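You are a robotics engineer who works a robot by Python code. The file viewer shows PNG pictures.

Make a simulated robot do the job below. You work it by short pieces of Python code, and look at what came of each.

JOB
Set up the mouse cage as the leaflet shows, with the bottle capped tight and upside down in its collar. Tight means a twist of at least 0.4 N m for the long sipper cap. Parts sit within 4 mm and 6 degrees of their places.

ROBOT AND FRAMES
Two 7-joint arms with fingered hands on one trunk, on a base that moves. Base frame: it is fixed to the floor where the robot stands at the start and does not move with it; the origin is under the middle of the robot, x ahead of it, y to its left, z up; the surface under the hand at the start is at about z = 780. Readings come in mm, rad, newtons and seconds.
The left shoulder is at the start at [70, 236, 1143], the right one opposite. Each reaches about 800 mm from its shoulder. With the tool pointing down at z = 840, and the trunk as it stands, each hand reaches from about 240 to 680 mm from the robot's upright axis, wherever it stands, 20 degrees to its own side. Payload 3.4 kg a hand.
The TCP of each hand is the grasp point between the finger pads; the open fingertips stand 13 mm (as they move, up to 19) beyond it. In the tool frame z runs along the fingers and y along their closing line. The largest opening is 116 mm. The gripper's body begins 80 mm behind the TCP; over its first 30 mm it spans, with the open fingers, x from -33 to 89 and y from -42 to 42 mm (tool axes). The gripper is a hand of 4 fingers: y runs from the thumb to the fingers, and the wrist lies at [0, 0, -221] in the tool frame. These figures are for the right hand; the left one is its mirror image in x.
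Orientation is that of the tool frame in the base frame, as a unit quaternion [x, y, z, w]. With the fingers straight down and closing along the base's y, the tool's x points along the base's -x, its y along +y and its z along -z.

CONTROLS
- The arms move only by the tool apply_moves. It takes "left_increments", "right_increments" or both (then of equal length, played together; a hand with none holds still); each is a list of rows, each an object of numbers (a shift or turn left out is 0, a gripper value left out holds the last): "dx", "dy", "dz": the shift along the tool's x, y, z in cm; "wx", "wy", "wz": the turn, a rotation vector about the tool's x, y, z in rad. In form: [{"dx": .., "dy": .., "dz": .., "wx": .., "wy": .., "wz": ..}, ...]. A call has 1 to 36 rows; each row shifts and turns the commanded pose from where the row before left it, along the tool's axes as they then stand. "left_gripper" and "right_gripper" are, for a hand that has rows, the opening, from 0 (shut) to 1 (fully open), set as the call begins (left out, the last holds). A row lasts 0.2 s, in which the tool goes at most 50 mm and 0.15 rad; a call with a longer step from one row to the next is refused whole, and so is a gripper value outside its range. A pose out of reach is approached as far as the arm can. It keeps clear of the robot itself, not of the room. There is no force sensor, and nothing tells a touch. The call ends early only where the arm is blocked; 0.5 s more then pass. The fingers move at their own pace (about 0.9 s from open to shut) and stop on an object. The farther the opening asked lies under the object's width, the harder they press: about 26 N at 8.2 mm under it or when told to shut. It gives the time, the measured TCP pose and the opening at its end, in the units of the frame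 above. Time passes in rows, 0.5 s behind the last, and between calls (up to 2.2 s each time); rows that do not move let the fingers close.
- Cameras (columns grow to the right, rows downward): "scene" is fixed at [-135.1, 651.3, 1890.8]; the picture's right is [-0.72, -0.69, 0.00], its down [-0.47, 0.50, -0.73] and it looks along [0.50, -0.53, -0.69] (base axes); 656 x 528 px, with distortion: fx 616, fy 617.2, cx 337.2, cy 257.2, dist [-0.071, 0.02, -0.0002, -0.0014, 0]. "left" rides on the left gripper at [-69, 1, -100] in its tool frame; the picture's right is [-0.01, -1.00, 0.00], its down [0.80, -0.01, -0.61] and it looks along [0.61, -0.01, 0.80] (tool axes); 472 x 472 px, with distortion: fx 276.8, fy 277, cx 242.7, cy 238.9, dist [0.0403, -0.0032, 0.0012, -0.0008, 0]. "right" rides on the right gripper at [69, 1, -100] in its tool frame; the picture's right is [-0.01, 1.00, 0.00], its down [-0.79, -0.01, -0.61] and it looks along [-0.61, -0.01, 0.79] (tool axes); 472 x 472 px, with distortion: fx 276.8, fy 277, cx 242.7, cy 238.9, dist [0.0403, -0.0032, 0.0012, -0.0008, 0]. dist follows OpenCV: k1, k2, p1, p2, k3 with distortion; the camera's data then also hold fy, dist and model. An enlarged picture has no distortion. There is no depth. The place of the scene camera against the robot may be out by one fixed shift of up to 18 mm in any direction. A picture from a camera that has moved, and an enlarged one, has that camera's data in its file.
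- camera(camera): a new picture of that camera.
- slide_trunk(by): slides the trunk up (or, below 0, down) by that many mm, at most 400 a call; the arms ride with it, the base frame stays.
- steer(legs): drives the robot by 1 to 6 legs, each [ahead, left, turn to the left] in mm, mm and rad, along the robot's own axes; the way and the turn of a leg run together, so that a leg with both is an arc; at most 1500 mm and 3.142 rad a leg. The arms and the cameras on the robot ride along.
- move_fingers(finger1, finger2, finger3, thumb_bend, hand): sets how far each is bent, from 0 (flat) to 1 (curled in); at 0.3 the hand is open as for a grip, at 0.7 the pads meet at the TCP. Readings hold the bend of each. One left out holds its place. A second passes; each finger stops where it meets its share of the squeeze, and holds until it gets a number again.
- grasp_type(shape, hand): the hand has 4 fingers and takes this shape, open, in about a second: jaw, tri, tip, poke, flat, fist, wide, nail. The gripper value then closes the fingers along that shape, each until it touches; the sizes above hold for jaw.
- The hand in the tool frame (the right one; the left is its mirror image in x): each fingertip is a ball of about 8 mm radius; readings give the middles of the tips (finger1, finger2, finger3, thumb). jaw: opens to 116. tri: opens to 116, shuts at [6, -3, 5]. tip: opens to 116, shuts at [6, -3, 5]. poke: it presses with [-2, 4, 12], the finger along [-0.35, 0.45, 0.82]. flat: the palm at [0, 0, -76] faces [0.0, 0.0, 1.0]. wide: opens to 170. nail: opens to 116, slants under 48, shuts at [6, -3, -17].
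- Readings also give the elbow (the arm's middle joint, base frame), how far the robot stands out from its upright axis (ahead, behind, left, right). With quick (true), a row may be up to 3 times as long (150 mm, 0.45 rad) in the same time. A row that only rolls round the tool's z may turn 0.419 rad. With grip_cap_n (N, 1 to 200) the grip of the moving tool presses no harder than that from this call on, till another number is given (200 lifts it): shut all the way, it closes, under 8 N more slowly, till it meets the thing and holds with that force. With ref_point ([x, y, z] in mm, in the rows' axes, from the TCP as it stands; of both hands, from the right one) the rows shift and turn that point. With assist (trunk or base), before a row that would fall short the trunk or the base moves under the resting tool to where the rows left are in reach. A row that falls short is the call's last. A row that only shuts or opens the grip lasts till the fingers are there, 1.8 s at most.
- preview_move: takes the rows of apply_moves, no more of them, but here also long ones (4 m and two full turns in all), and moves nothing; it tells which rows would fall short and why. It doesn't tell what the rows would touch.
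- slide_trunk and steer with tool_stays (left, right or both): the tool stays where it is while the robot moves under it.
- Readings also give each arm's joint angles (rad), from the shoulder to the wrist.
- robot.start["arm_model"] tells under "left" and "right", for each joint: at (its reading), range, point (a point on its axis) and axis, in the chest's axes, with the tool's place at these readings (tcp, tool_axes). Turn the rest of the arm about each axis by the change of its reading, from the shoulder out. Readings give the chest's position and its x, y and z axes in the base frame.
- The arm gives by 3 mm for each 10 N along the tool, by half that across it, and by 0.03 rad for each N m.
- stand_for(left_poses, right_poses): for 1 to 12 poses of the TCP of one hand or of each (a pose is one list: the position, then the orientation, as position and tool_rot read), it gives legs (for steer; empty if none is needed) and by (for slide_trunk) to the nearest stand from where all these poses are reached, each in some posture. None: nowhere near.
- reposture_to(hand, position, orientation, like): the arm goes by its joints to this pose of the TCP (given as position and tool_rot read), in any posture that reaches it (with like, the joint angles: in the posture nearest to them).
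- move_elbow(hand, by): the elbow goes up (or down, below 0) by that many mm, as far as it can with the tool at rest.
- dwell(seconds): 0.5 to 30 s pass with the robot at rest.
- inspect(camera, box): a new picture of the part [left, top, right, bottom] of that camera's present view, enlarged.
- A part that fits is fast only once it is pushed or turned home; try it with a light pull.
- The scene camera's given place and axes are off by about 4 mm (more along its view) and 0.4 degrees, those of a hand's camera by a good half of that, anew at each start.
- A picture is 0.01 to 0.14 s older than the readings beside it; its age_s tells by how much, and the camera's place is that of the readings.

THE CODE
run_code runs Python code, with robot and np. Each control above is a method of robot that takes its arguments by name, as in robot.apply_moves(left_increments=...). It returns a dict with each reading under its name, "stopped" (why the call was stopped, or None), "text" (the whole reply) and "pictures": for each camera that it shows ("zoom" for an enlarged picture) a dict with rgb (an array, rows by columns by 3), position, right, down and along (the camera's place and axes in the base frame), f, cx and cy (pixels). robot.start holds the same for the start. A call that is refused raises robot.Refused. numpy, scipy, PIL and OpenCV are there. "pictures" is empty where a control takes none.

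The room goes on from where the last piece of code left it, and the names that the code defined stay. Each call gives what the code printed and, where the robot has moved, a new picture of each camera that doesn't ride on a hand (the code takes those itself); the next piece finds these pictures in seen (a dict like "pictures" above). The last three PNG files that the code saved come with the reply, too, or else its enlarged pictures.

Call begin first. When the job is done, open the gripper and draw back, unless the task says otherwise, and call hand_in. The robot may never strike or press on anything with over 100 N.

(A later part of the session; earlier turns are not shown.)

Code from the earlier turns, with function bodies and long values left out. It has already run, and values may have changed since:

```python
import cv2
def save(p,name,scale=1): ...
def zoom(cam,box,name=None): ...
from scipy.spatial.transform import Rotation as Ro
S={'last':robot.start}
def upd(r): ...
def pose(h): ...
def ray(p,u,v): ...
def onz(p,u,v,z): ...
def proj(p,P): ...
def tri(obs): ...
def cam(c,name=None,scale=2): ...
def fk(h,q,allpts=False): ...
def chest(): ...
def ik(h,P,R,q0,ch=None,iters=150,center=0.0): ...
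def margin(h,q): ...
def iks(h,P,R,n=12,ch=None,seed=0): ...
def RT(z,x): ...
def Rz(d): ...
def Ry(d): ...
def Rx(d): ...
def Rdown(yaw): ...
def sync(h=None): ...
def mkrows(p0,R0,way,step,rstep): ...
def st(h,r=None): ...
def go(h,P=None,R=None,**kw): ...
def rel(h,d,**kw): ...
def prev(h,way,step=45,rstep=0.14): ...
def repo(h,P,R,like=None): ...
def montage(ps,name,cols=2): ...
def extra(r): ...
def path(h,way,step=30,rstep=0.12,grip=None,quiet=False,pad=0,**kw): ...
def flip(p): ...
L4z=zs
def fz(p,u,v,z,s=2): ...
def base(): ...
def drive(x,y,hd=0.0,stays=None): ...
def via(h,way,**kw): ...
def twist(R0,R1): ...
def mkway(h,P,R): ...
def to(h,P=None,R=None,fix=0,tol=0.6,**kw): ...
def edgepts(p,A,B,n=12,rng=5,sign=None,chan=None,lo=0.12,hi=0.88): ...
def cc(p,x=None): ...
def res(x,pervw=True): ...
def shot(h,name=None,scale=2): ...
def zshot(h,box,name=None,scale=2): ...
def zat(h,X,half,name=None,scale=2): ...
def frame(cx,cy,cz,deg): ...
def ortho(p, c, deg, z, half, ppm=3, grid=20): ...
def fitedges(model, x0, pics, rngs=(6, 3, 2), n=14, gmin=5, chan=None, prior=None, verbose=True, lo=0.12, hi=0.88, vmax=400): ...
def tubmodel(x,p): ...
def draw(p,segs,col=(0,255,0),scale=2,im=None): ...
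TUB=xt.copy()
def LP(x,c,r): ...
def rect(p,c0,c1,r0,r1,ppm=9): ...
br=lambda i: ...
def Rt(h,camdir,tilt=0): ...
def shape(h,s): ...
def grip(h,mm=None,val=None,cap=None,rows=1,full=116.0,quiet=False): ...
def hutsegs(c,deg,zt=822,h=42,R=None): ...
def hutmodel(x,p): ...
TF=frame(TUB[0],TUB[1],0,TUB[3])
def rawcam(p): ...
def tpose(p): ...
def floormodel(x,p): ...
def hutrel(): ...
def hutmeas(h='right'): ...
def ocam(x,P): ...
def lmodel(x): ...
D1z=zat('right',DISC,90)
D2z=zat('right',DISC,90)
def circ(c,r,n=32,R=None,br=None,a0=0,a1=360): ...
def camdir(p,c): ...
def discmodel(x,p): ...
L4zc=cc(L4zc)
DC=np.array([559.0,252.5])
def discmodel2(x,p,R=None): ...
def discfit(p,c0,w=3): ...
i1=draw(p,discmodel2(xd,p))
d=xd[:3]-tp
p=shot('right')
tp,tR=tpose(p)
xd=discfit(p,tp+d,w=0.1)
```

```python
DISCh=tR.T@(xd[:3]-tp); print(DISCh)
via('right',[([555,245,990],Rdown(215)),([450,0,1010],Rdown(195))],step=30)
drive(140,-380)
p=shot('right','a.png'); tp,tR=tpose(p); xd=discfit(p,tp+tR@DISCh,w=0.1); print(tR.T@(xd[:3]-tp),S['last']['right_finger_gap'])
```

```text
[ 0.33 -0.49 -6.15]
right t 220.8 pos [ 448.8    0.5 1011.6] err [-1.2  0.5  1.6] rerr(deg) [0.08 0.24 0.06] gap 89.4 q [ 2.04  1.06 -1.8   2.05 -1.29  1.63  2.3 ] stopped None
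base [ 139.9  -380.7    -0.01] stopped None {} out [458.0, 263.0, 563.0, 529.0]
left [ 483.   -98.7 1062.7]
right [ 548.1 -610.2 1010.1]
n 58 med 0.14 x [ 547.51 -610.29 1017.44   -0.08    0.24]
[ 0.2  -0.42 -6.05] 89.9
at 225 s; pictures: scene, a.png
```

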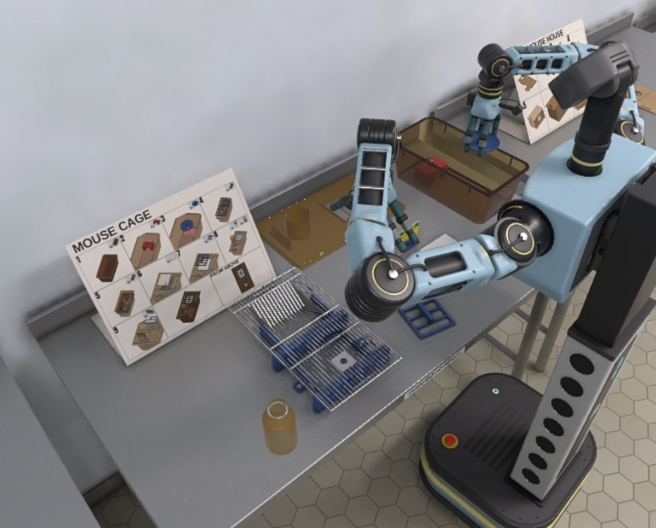

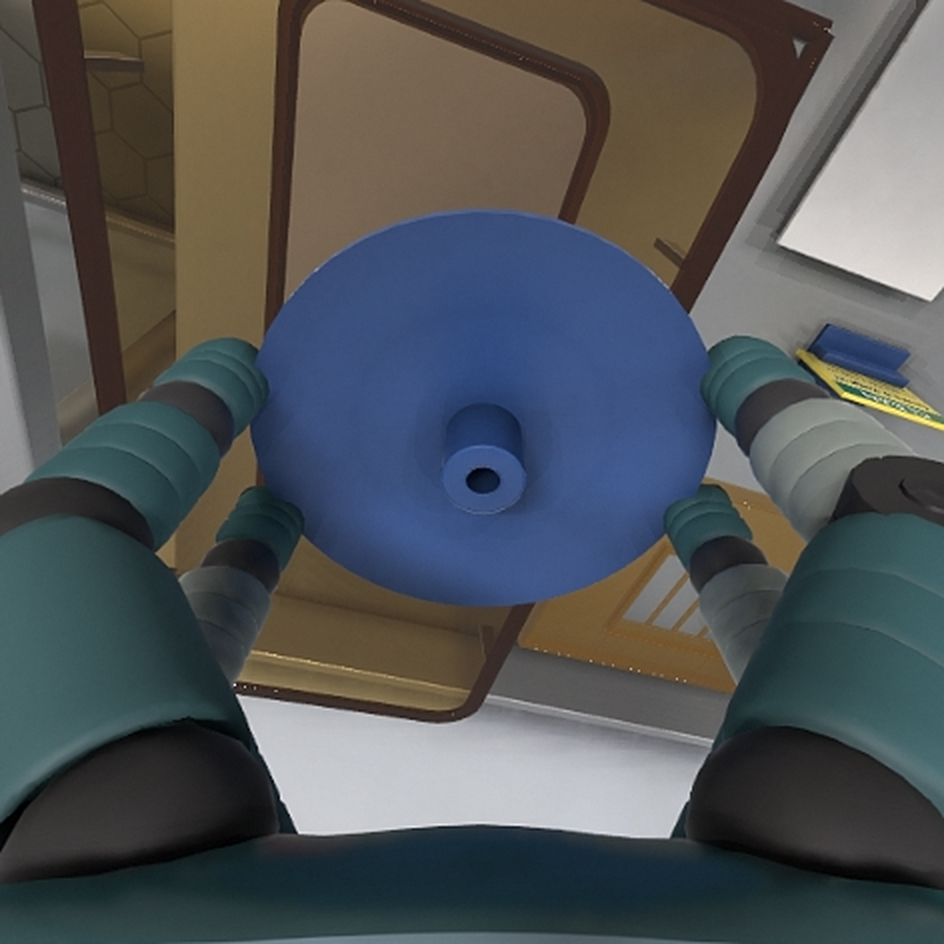

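```python
Rd=Rdown(312)
to('right',TF([60,25,990]),Rd,step=30,rstep=0.1)
to('right',TF([50,35,950]),Rd,step=20,pad=2)
PIN=TF([85.3,0.5,844.5])
q1=shot('right','a.png'); q1z=zat('right',PIN,60,'b.png')
print(proj(q1z,PIN))
```

```text
right t 230.1 pos [ 697.8 -626.6  989.6] err [ 1.26 -0.55 -0.4 ] rerr(deg) [ 0.04  0.36 -0.26] gap 89.9 q [ 1.8   0.71 -1.7   1.32 -1.41  1.63 -0.12] stopped None
right t 231.2 pos [ 686.4 -615.3  950.8] err [-0.69  0.24  0.8 ] rerr(deg) [-0.04 -0.36  0.35] gap 89.9 q [ 1.74  0.74 -1.74  1.43 -1.45  1.53 -0.06] stopped None
[[236.04 233.62]]
at 231 s; pictures: scene, a.png, b.png
```

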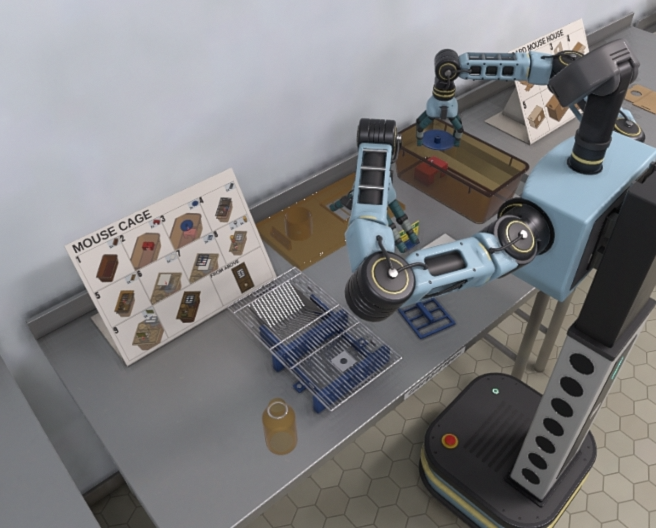

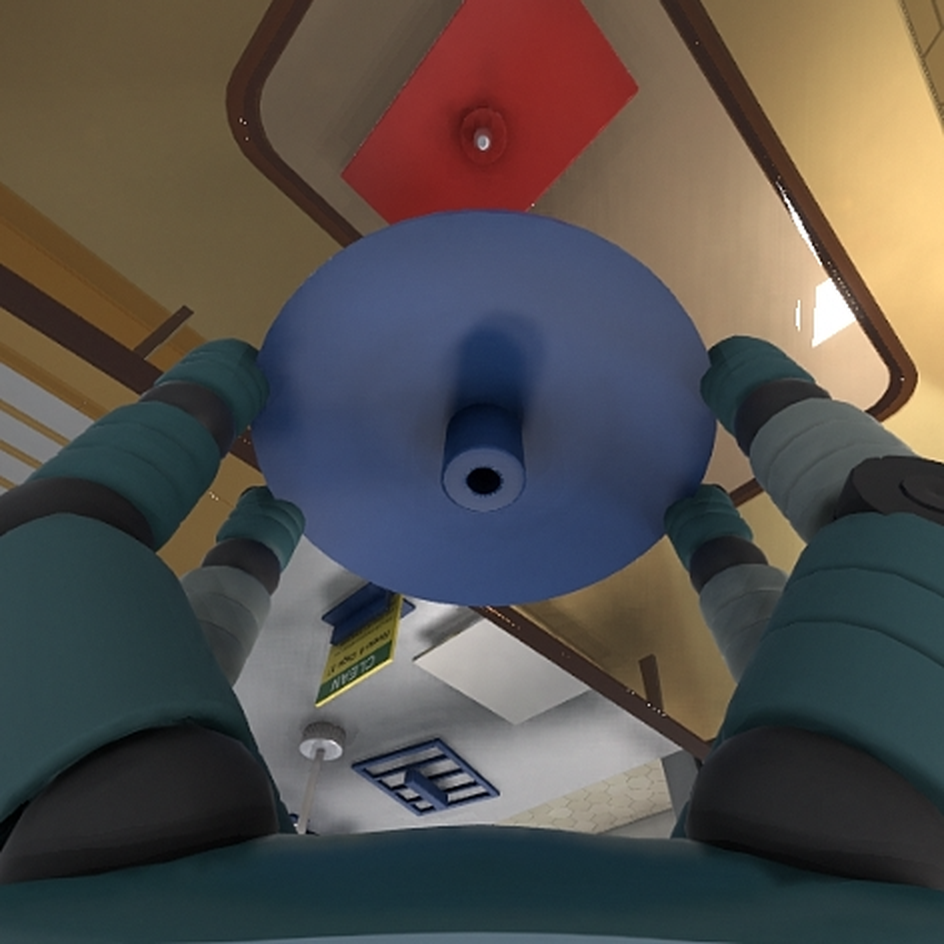

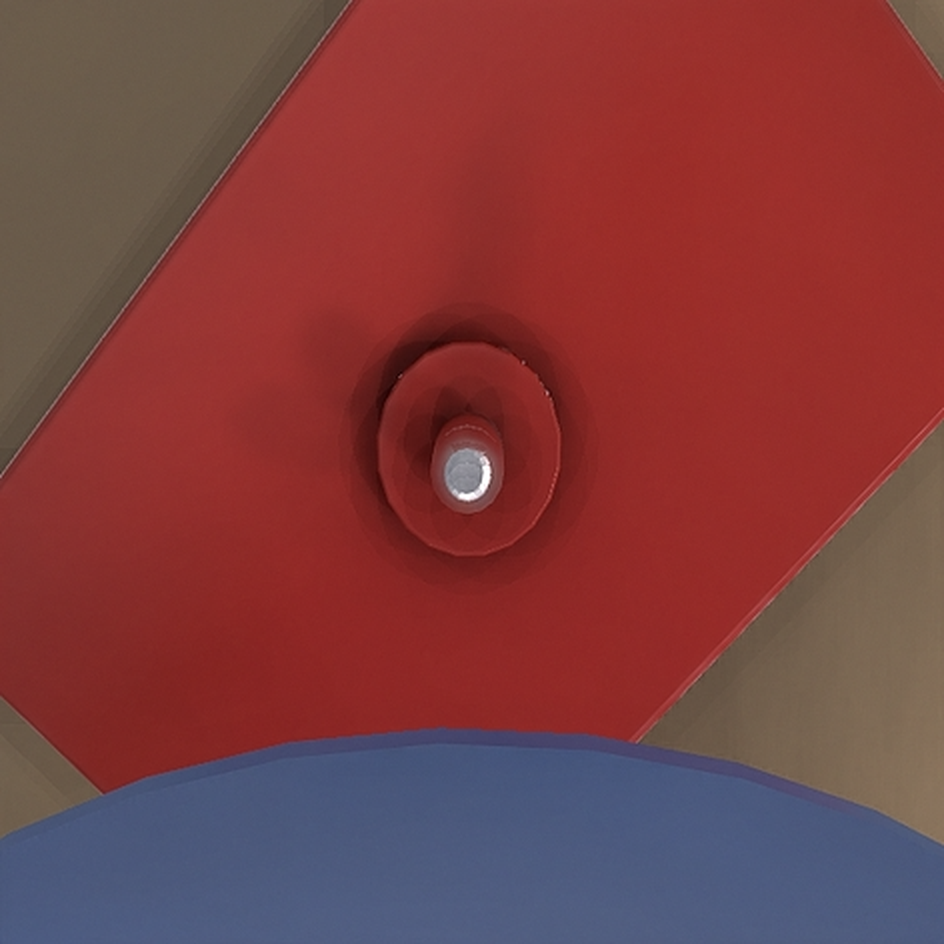

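```python
def occl(p):
    r,g,b=[p['rgb'][...,i].astype(int) for i in range(3)]
    m=((b>r+6)|(g>r+6)|(r>2.2*g+25)).astype(np.uint8); m=cv2.morphologyEx(m,cv2.MORPH_OPEN,np.ones((3,3)))
    m[330:]=1
    return cv2.dilate(m,np.ones((11,11)))>0
def floorfit(p,x0=None,fixdeg=False):
    m=occl(p); x0=[TUB[0],TUB[1],TUB[10],TUB[3]] if x0 is None else x0; l,w=TUB[8]/2,TUB[9]/2; segs=[]
    for s in (1,-1):
        segs+=[((s*l,y-2,0),(s*l,y+2,0),(0,y,0)) for y in np.arange(-w+19,w-18,4)]
        segs+=[((x-2,s*w,0),(x+2,s*w,0),(x,0,0)) for x in np.arange(-l+19,l-18,6)]
    F=frame(*x0); keep=[]
    for sg in segs:
        X=F(sg[0])
        if (X-p['position'])@p['along']<20: continue
        u,v=proj(p,X)[0]
        if 6<u<466 and 6<v<466 and not m[int(v),int(u)]: keep.append(sg)
    keep=np.array(keep,float)
    mod=lambda x,p: list(frame(*x)(keep.reshape(-1,3)).reshape(-1,3,3))
    x,_=fitedges(mod,x0,[p],n=1,lo=0.5,hi=0.5,rngs=(4,2.5),prior=lambda x:[(x[2]-782.5)*0.5])
    return x,mod(x,p)
xf,sg=floorfit(q1)
pin=onz(q1z,233,235.5,xf[2]+61); PINt=(pin-xf[:3])@Rz(xf[3]); print(pin,PINt)
def discrel():
    p=shot('right'); tp,tR=tpose(p); xd=discfit(p,tp+tR@DISCh,w=0.1); xf,sg=floorfit(p)
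    n=Ro.from_rotvec(np.radians([xd[3],xd[4],0])).as_matrix()[:,2]; hb=xd[:3]-19.5*n
    d=frame(*xf)(PINt)-hb; print('pin tip - hole bottom',d,'tilt',xd[3:],'inhand',tR.T@(xd[:3]-tp))
    return p,d,draw(p,discmodel2(xd,p)+sg)
p,d,i1=discrel()
rel('right',[d[0],d[1],0],step=20,pad=1)
rel('right',[0,0,d[2]+30],step=15,pad=2)
p,d,i2=discrel(); montage([i1,i2],'a.png')
zoom('scene',[380,90,500,187],'b.png')
```

```text
n 47 med 0.04 x [ 636.1  -647.61  782.57   -2.87]
[ 720.62 -651.25  843.57] [84.6  0.6 61. ]
n 49 med 0.17 x [ 687.39 -615.68  957.4    -0.33   -0.49]
n 47 med 0.04 x [ 636.1  -647.61  782.58   -2.88]
pin tip - hole bottom [ 33.07 -35.46 -94.33] tilt [-0.33 -0.49] inhand [ 0.03 -0.38 -6.01]
right t 232.5 pos [ 719.3 -650.8  950.6] err [-0.85  0.2   0.6 ] rerr(deg) [ 0.01 -0.26  0.35] gap 89.9 q [ 1.72  0.7  -1.73  1.22 -1.45  1.54 -0.23] stopped None
right t 233.9 pos [ 719.7 -652.8  884.2] err [-0.45 -1.8  -1.47] rerr(deg) [ 0.01 -0.26  0.35] gap 89.9 q [ 1.61  0.69 -1.76  1.2  -1.49  1.42 -0.24] stopped None
n 49 med 0.18 x [ 719.58 -651.66  890.19   -0.72   -1.45]
n 58 med 0.1 x [ 635.48 -646.75  781.88   -2.8 ]
pin tip - hole bottom [ -0.07   1.62 -27.82] tilt [-0.72 -1.45] inhand [-0.2  -0.34 -5.73]
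at 234 s; pictures: scene, a.png, b.png
```

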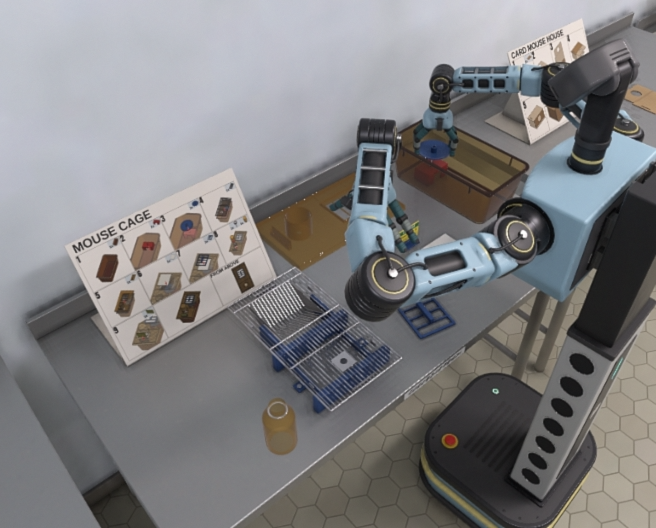

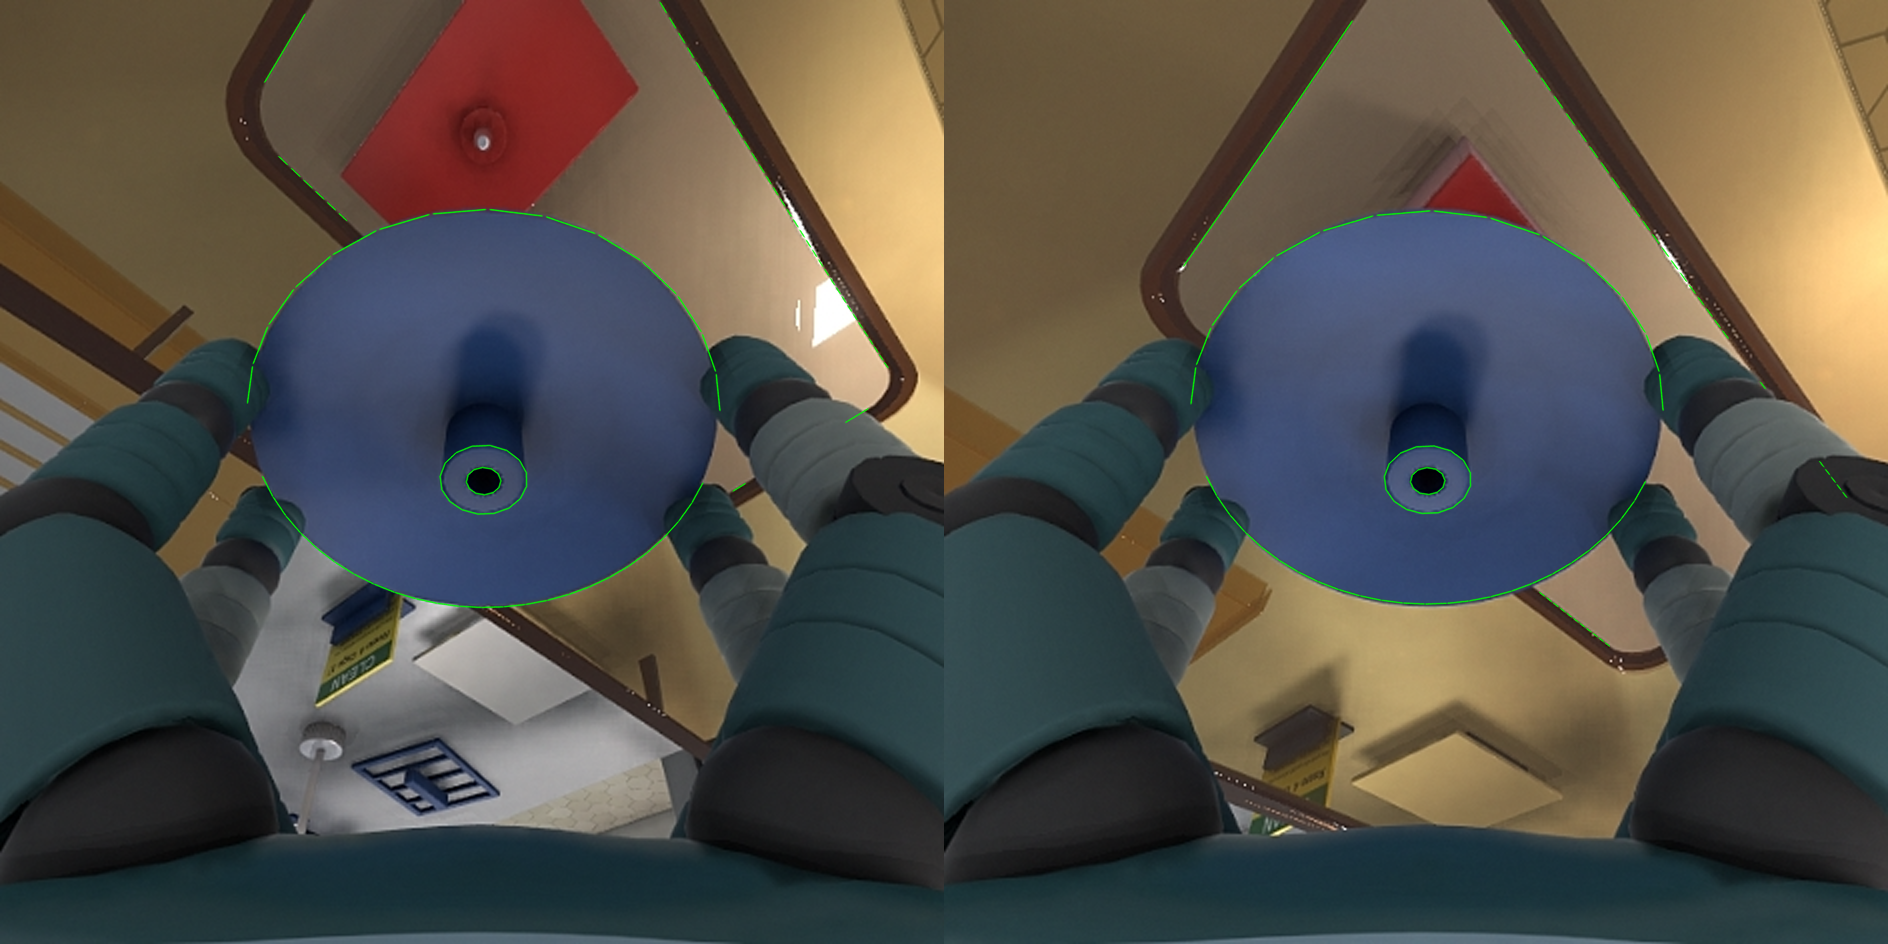

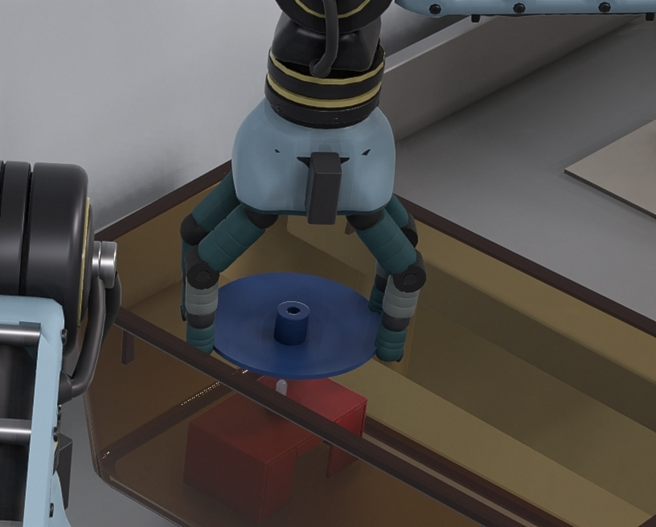

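```python
def discrel():
    p=shot('right'); tp,tR=tpose(p); xd=discfit(p,tp+tR@DISCh,w=3); xf,sg=floorfit(p)
    hb=xd[:3]+19.5*tR[:,2]
    d=frame(*xf)(PINt)-hb; print('pin tip - hole bottom',d,'tilt',xd[3:],'inhand',tR.T@(xd[:3]-tp))
    c=frame(*xf)([85.3,0.5,41])
    return p,d,draw(p,discmodel2(xd,p)+sg+hutsegs(c,xf[3]+0.3,zt=c[2]))
p,d,i1=discrel()
rel('right',[d[0],d[1],d[2]+5],step=8,pad=2)
p,d,i1=discrel()
rel('right',[d[0],d[1],d[2]+2],step=8,pad=2)
p,d,i2=discrel(); montage([i1,i2],'a.png')
zoom('scene',[380,100,480,180],'b.png')
```

```text
n 49 med 0.22 x [ 719.59 -651.63  890.1    -0.61   -1.37]
n 58 med 0.11 x [ 635.48 -646.75  781.88   -2.8 ]
pin tip - hole bottom [  0.28   1.33 -27.72] tilt [-0.61 -1.37] inhand [-0.21 -0.37 -5.63]
right t 235.3 pos [ 720.  -651.5  862.9] err [-0.44 -1.83 -0.05] rerr(deg) [ 0.01 -0.26  0.35] gap 89.9 q [ 1.56  0.67 -1.77  1.18 -1.5   1.38 -0.24] stopped None
n 49 med 0.17 x [ 720.55 -650.34  866.76   -0.87   -1.42]
n 54 med 0.09 x [ 635.47 -648.03  781.12   -2.98]
pin tip - hole bottom [-0.67 -1.47 -5.14] tilt [-0.87 -1.42] inhand [-0.13 -0.36 -5.78]
right t 236.1 pos [ 719.  -651.5  860.2] err [-0.77 -0.36  0.39] rerr(deg) [ 0.01 -0.26  0.35] gap 89.9 q [ 1.56  0.68 -1.77  1.18 -1.51  1.37 -0.24] stopped None
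n 50 med 0.17 x [ 719.72 -652.26  865.58   -0.78   -1.47]
n 53 med 0.13 x [ 635.28 -648.57  782.06   -3.  ]
pin tip - hole bottom [-0.02 -0.13 -3.03] tilt [-0.78 -1.47] inhand [-0.15 -0.32 -5.81]
at 236 s; pictures: scene, a.png, b.png
```

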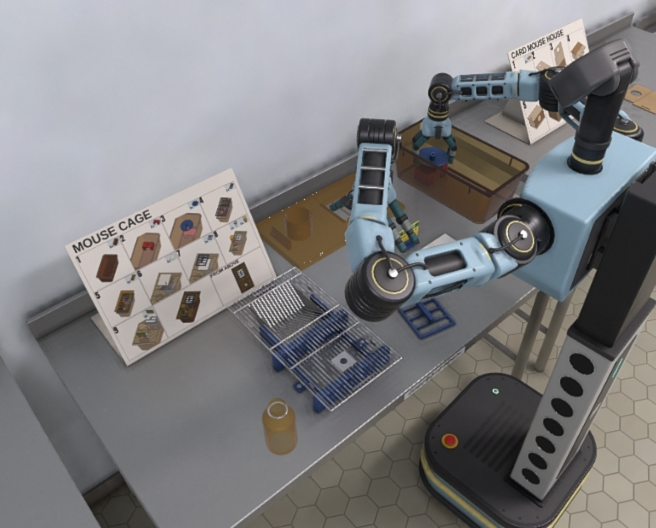

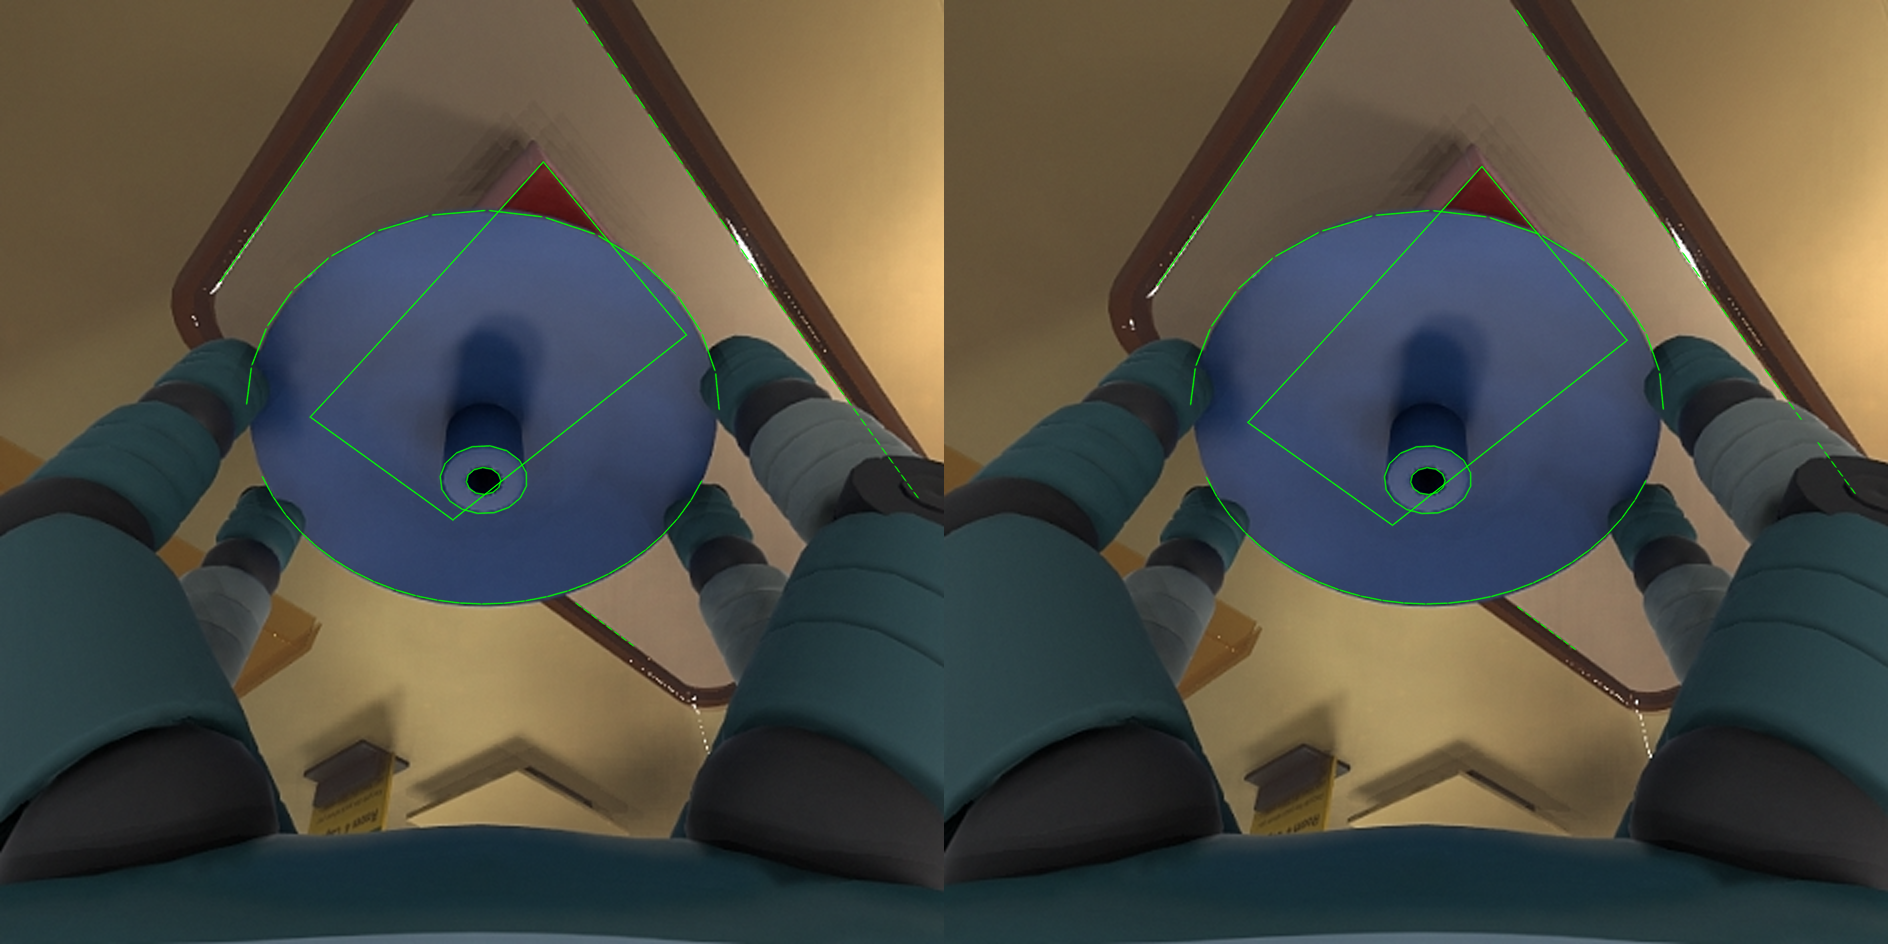

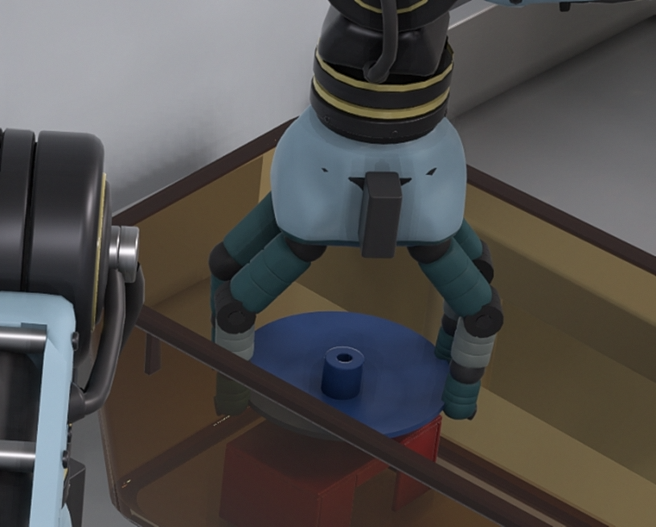

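```python
for dz in (-3,-3,-3):
    rel('right',[d[0]*0.7,d[1]*0.7,dz],step=1.5,pad=1)
    p,d,i1=discrel()
save(i1,'a.png')
```

```text
right t 236.9 pos [ 721.1 -650.2  857.3] err [1.35 1.03 0.49] rerr(deg) [ 0.01 -0.26  0.35] gap 89.9 q [ 1.55  0.67 -1.77  1.18 -1.51  1.37 -0.24] stopped None
n 51 med 0.19 x [ 720.42 -651.35  863.64   -0.78   -1.41]
n 53 med 0.12 x [ 635.31 -647.58  782.66   -3.05]
pin tip - hole bottom [-0.7  -0.14 -0.48] tilt [-0.78 -1.41] inhand [-0.15 -0.37 -5.77]
right t 238.0 pos [ 719.6 -651.7  854. ] err [ 0.34 -0.38  0.19] rerr(deg) [ 0.01 -0.26  0.35] gap 89.9 q [ 1.55  0.67 -1.77  1.18 -1.51  1.36 -0.24] stopped None
n 52 med 0.16 x [ 719.68 -651.26  858.84   -0.91   -1.43]
n 52 med 0.1 x [ 635.56 -647.62  781.49   -3.02]
pin tip - hole bottom [ 0.3  -0.18  3.15] tilt [-0.91 -1.43] inhand [-0.15 -0.34 -5.75]
right t 239.1 pos [ 720.  -651.2  850.4] err [ 0.53  0.25 -0.41] rerr(deg) [ 0.12 -0.3   0.35] gap 89.9 q [ 1.54  0.67 -1.77  1.18 -1.51  1.35 -0.24] stopped None
n 53 med 0.2 x [ 719.23 -650.14  856.26   -0.78   -1.47]
n 43 med 0.14 x [ 634.66 -645.77  781.64   -3.34]
pin tip - hole bottom [-0.2   0.05  5.88] tilt [-0.78 -1.47] inhand [-0.15 -0.33 -5.74]
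at 239 s; pictures: scene, a.png
```

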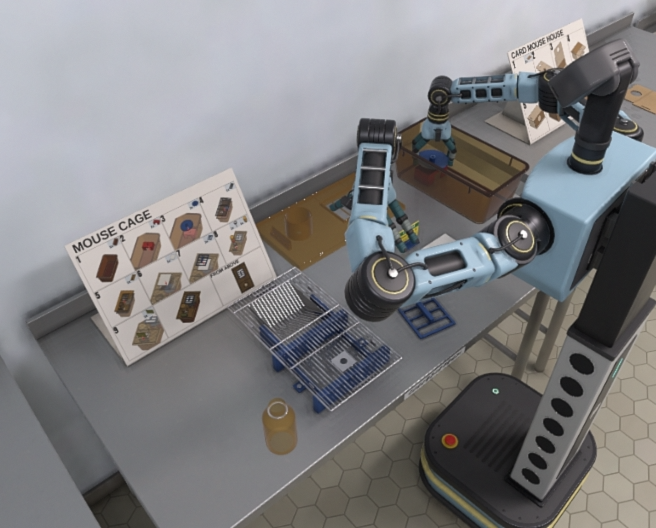

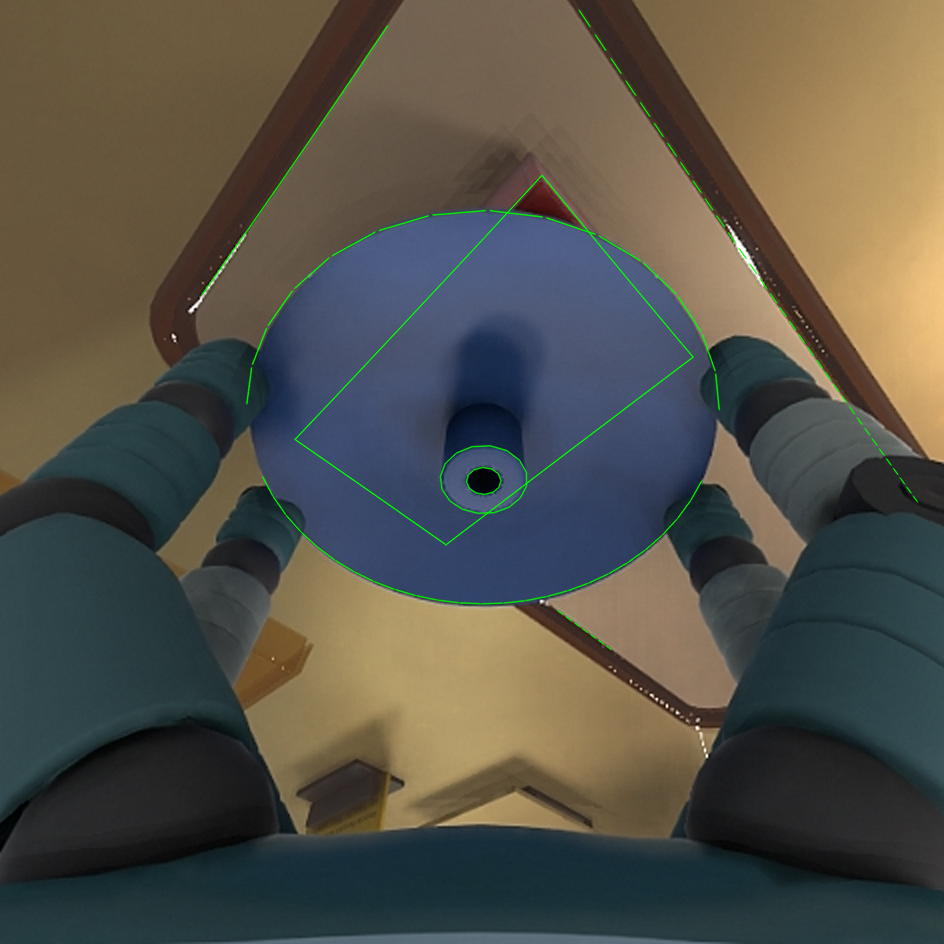

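```python
for dz in (-4,-3,-2,-1.5,-1.5):
    rel('right',[d[0]*0.5,d[1]*0.5,dz],step=1.5,pad=1)
    p,d,i1=discrel()
save(i1,'a.png'); zoom('scene',[380,100,480,180],'b.png')
```

```text
right t 240.0 pos [ 719.2 -652.7  848.1] err [-0.17 -1.28  1.29] rerr(deg) [ 0.01 -0.26  0.35] gap 89.9 q [ 1.54  0.67 -1.77  1.17 -1.51  1.35 -0.24] stopped None
n 52 med 0.18 x [ 719.89 -650.92  851.82   -0.77   -1.24]
n 50 med 0.09 x [ 635.4  -646.69  780.97   -3.03]
pin tip - hole bottom [-0.08  0.36  9.65] tilt [-0.77 -1.24] inhand [-0.3  -0.34 -5.51]
right t 241.0 pos [ 719.3 -651.7  843.9] err [-0.03 -0.46  0.09] rerr(deg) [ 0.01 -0.26  0.35] gap 89.9 q [ 1.53  0.67 -1.77  1.17 -1.51  1.34 -0.24] stopped None
n 54 med 0.19 x [ 720.36 -649.07  848.83   -0.79   -1.28]
n 39 med 0.13 x [ 635.6  -647.76  784.83   -3.31]
pin tip - hole bottom [-0.37 -2.98 16.5 ] tilt [-0.79 -1.28] inhand [-0.27 -0.34 -5.56]
right t 241.6 pos [ 720.2 -652.3  844. ] err [1.05 0.43 2.19] rerr(deg) [ 0.12 -0.3   0.35] gap 89.9 q [ 1.53  0.67 -1.77  1.17 -1.51  1.34 -0.25] stopped None
n 55 med 0.22 x [ 719.37 -651.19  849.35   -0.6    -1.15]
n 50 med 0.1 x [ 635.2  -646.76  782.51   -2.98]
pin tip - hole bottom [ 0.24  0.61 13.66] tilt [-0.6  -1.15] inhand [-0.13 -0.41 -6.04]
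right t 242.3 pos [ 720.3 -652.4  843.7] err [1.04 0.03 3.39] rerr(deg) [ 0.12 -0.3   0.35] gap 89.8 q [ 1.52  0.67 -1.77  1.16 -1.51  1.34 -0.25] stopped None
n 57 med 0.24 x [ 719.43 -651.27  849.27   -0.61   -0.96]
n 50 med 0.11 x [ 635.23 -646.7   782.33   -2.99]
pin tip - hole bottom [ 0.21  0.74 13.56] tilt [-0.61 -0.96] inhand [-0.15 -0.44 -6.23]
right t 243.0 pos [ 718.1 -653.   841.4] err [-1.27 -0.94  2.59] rerr(deg) [ 0.07 -0.41  0.35] gap 89.8 q [ 1.52  0.66 -1.77  1.16 -1.51  1.34 -0.25] stopped None
n 53 med 0.2 x [ 720.07 -651.65  849.2    -0.53   -0.99]
n 49 med 0.11 x [ 636.02 -647.2   782.21   -3.05]
pin tip - hole bottom [ 0.32  0.56 13.51] tilt [-0.53 -0.99] inhand [-0.22 -0.39 -6.64]
at 243 s; pictures: scene, a.png, b.png
```

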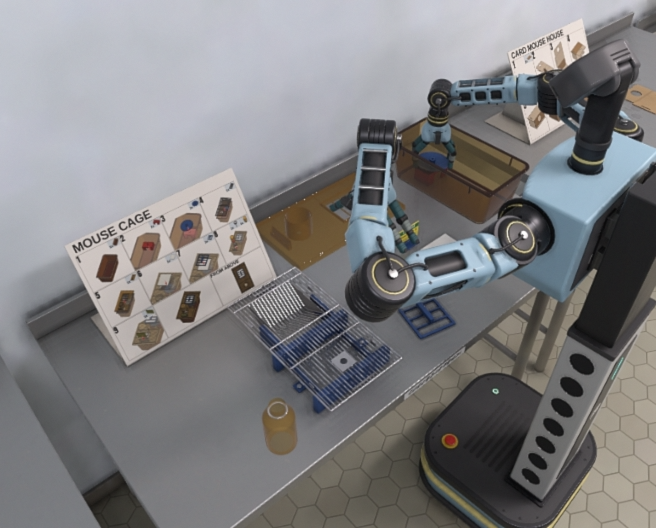

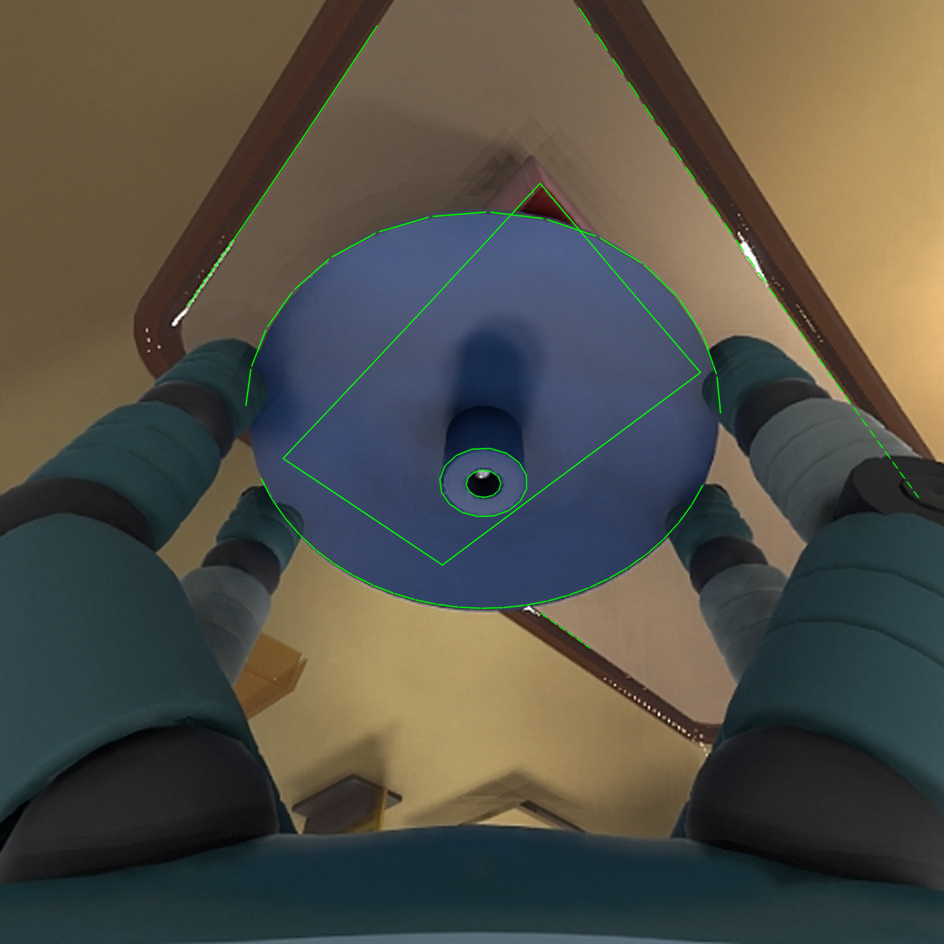

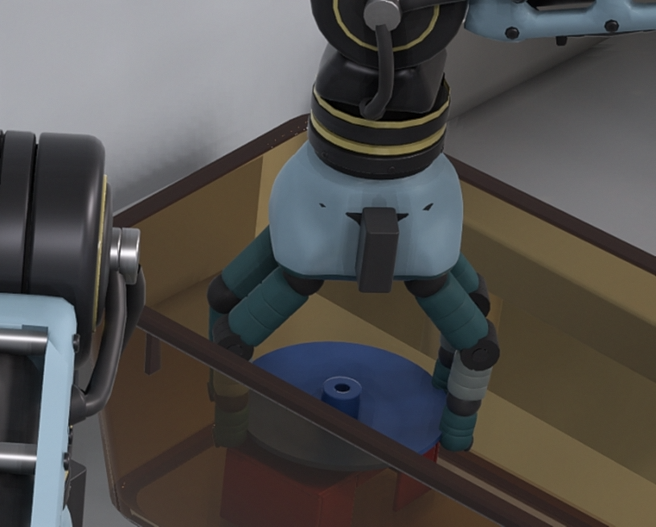

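```python
rel('right',[0,0,3],step=1.5,pad=1)
grip('right',104,rows=2)
rel('right',[0,0,45],step=8,pad=2)
p=shot('right'); xd=discfit(p,[720,-651.5,849],w=0.1); xf,sg=floorfit(p); print('hub top in tub',(xd[:3]-xf[:3])@Rz(xf[3]))
c=frame(*xf)([85.3,0.5,41]); save(draw(p,discmodel2(xd,p)+sg+hutsegs(c,xf[3]+0.3,zt=c[2])),'a.png')
rel('right',[0,0,120],step=30)
to('right',[560,-680,1050],Rdown(312),step=40)
# side view with the left camera
Rs=Rt('left',90,-42)
for s in iks('left',[700,-440,850],Rs): print(s)
```

```text
right t 243.7 pos [ 718.  -652.9  841.9] err [-1.37 -0.84  0.09] rerr(deg) [ 0.01 -0.26  0.35] gap 89.8 q [ 1.52  0.67 -1.77  1.16 -1.51  1.34 -0.25] stopped None
right gap 106.3 bend [0.34, 0.34, 0.34, 0.33] tips [[19.3, 60.0, 5.3], [-18.9, 59.7, 5.1], [-19.2, -59.5, 4.7], [19.2, -60.7, 4.9]] pos [719.0, -651.4, 842.8] {} None
right t 246.6 pos [ 719.6 -651.5  887.8] err [0.23 0.56 0.99] rerr(deg) [ 0.12 -0.3   0.35] gap 106.3 q [ 1.6   0.69 -1.74  1.2  -1.5   1.43 -0.24] stopped None
n 62 med 0.25 x [ 720.93 -651.15  847.77    0.74   -1.1 ]
n 72 med 0.04 x [ 636.94 -646.74  781.7    -2.99]
hub top in tub [84.11 -0.02 66.07]
right t 248.1 pos [ 717.3 -651.8 1006.6] err [-2.07  0.26 -0.21] rerr(deg) [ 0.12 -0.3   0.35] gap 106.3 q [ 1.8   0.69 -1.69  1.19 -1.42  1.65 -0.24] stopped None
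right t 250.3 pos [ 559.7 -677.4 1049.5] err [-0.3  2.6 -0.5] rerr(deg) [-0.21  0.09 -0.16] gap 106.3 q [ 1.95  1.18 -1.59  1.93 -1.32  1.82  0.04] stopped None
(array([ 1.24,  0.27, -1.42,  1.06, -1.27,  0.99,  0.56]), 0.6736843840217466, array([ 466.9 ,  -99.78, 1056.44]))
(array([ 1.07,  0.22, -1.12,  1.06,  1.58, -1.14, -2.55]), 0.4500547385127742, array([ 454.79, -110.47, 1022.42]))
at 250 s; pictures: scene, a.png
```

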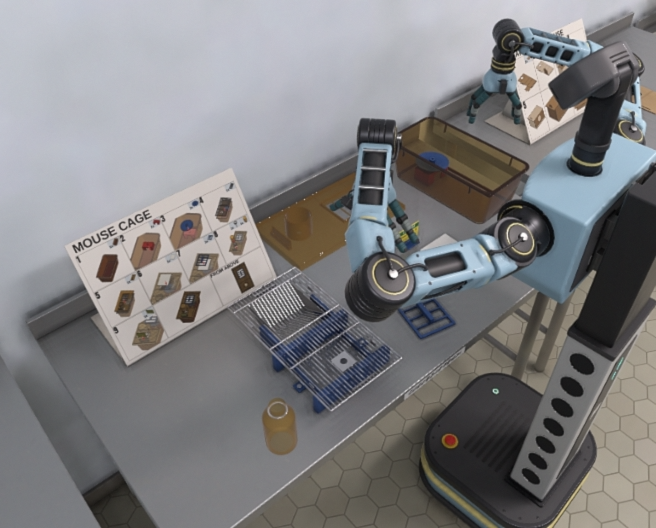

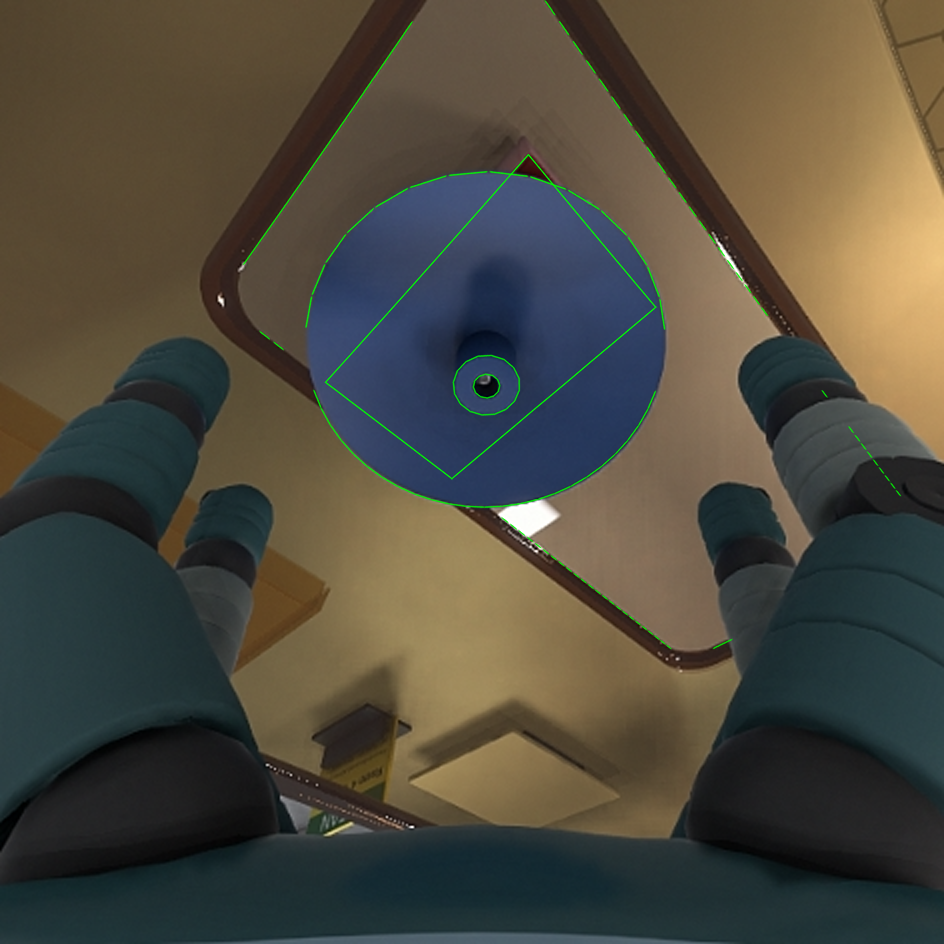

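```python
shape('left','wide')
to('left',[680,-270,1010],Rt('left',175,0),step=45,pad=2)
F1=shot('left','a.png')
to('left',[720,-200,980],Rt('left',85,0),step=45,pad=2)
F2=shot('left','b.png')
```

```text
left t 254.5 pos [ 682.6 -271.  1009.4] err [ 2.6 -1.  -0.6] rerr(deg) [ 0.11 -0.12 -0.04] gap 169.9 q [ 1.92  0.43 -1.82  1.32 -1.25  1.55  2.34] stopped None
left t 258.1 pos [ 719.5 -200.5  981.7] err [-0.5 -0.5  1.7] rerr(deg) [-0.08  0.08  0.22] gap 169.9 q [ 1.78  0.52 -1.74  1.18 -1.38  1.59  0.57] stopped None
at 258 s; pictures: scene, a.png, b.png
```

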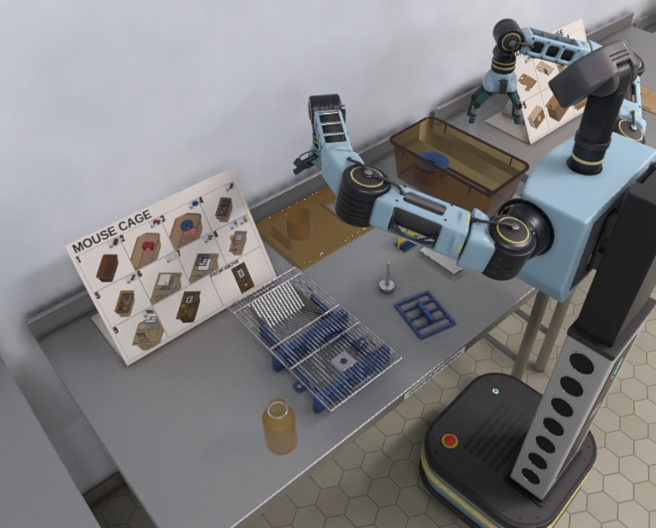

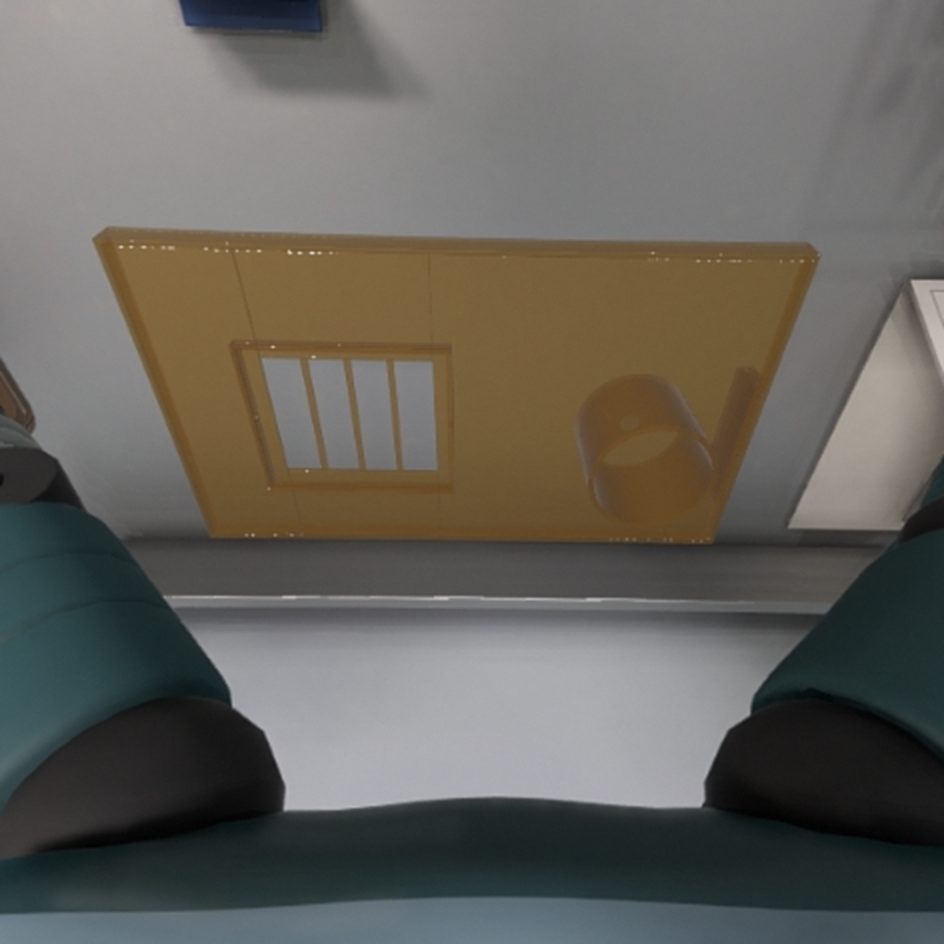

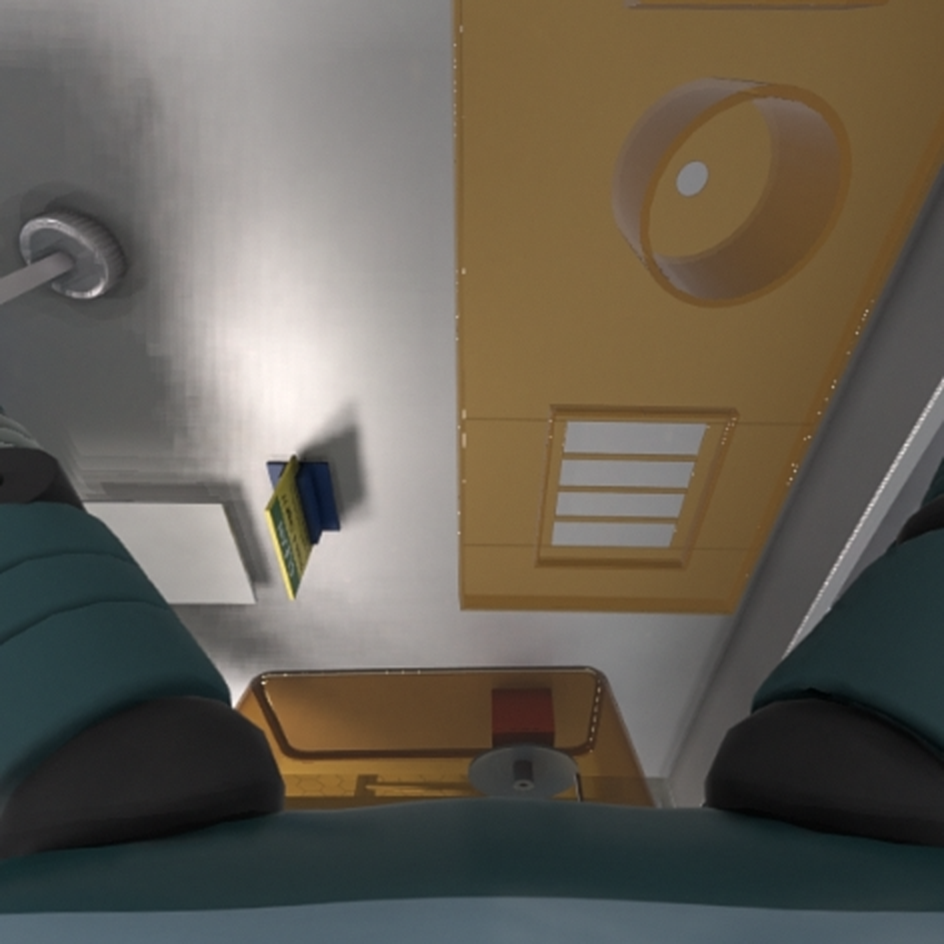

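```python
F2z=zshot('left',[290,0,450,160]); F2w=zshot('left',[255,185,385,315])
to('left',[790,-110,960],Rt('left',100,0),step=30,pad=2)
F3=shot('left'); F3z=zshot('left',[130,40,370,280])
montage([F2z,F2w,F3,F3z],'a.png')
print('corner NR',tri([(F1,93/2,240/2),(F2,461/2,610/2)]),'FR',tri([(F1,213/2,537/2),(F2,735/2,613/2)]))
print('NL',onz(F1,820/2,253/2,795),'FL',onz(F1,712/2,545/2,795),'hole',tri([(F1,630/2,423/2),(F2,692/2,179/2)]))
print('collar top',tri([(F1,654/2,477/2),(F2,745/2,185/2)]))
```

```text
left t 259.9 pos [ 793.2 -112.1  957.7] err [ 3.2 -2.1 -2.3] rerr(deg) [-0.16 -0.01 -0.34] gap 169.9 q [ 1.66  0.17 -1.78  0.21 -1.36  1.61  0.2 ] stopped None
corner NR (array([ 679.62, -476.54,  796.74]), [0.7, 0.7]) FR (array([ 893.05, -495.59,  795.64]), [1.0, 1.0])
NL [713.8  -93.55 795.  ] FL [ 930.78 -112.37  795.  ] hole (array([ 812.66, -186.13,  797.35]), [0.7, 0.7])
collar top (array([ 817.99, -181.3 ,  847.08]), [0.8, 0.8])
at 260 s; pictures: scene, a.png
```

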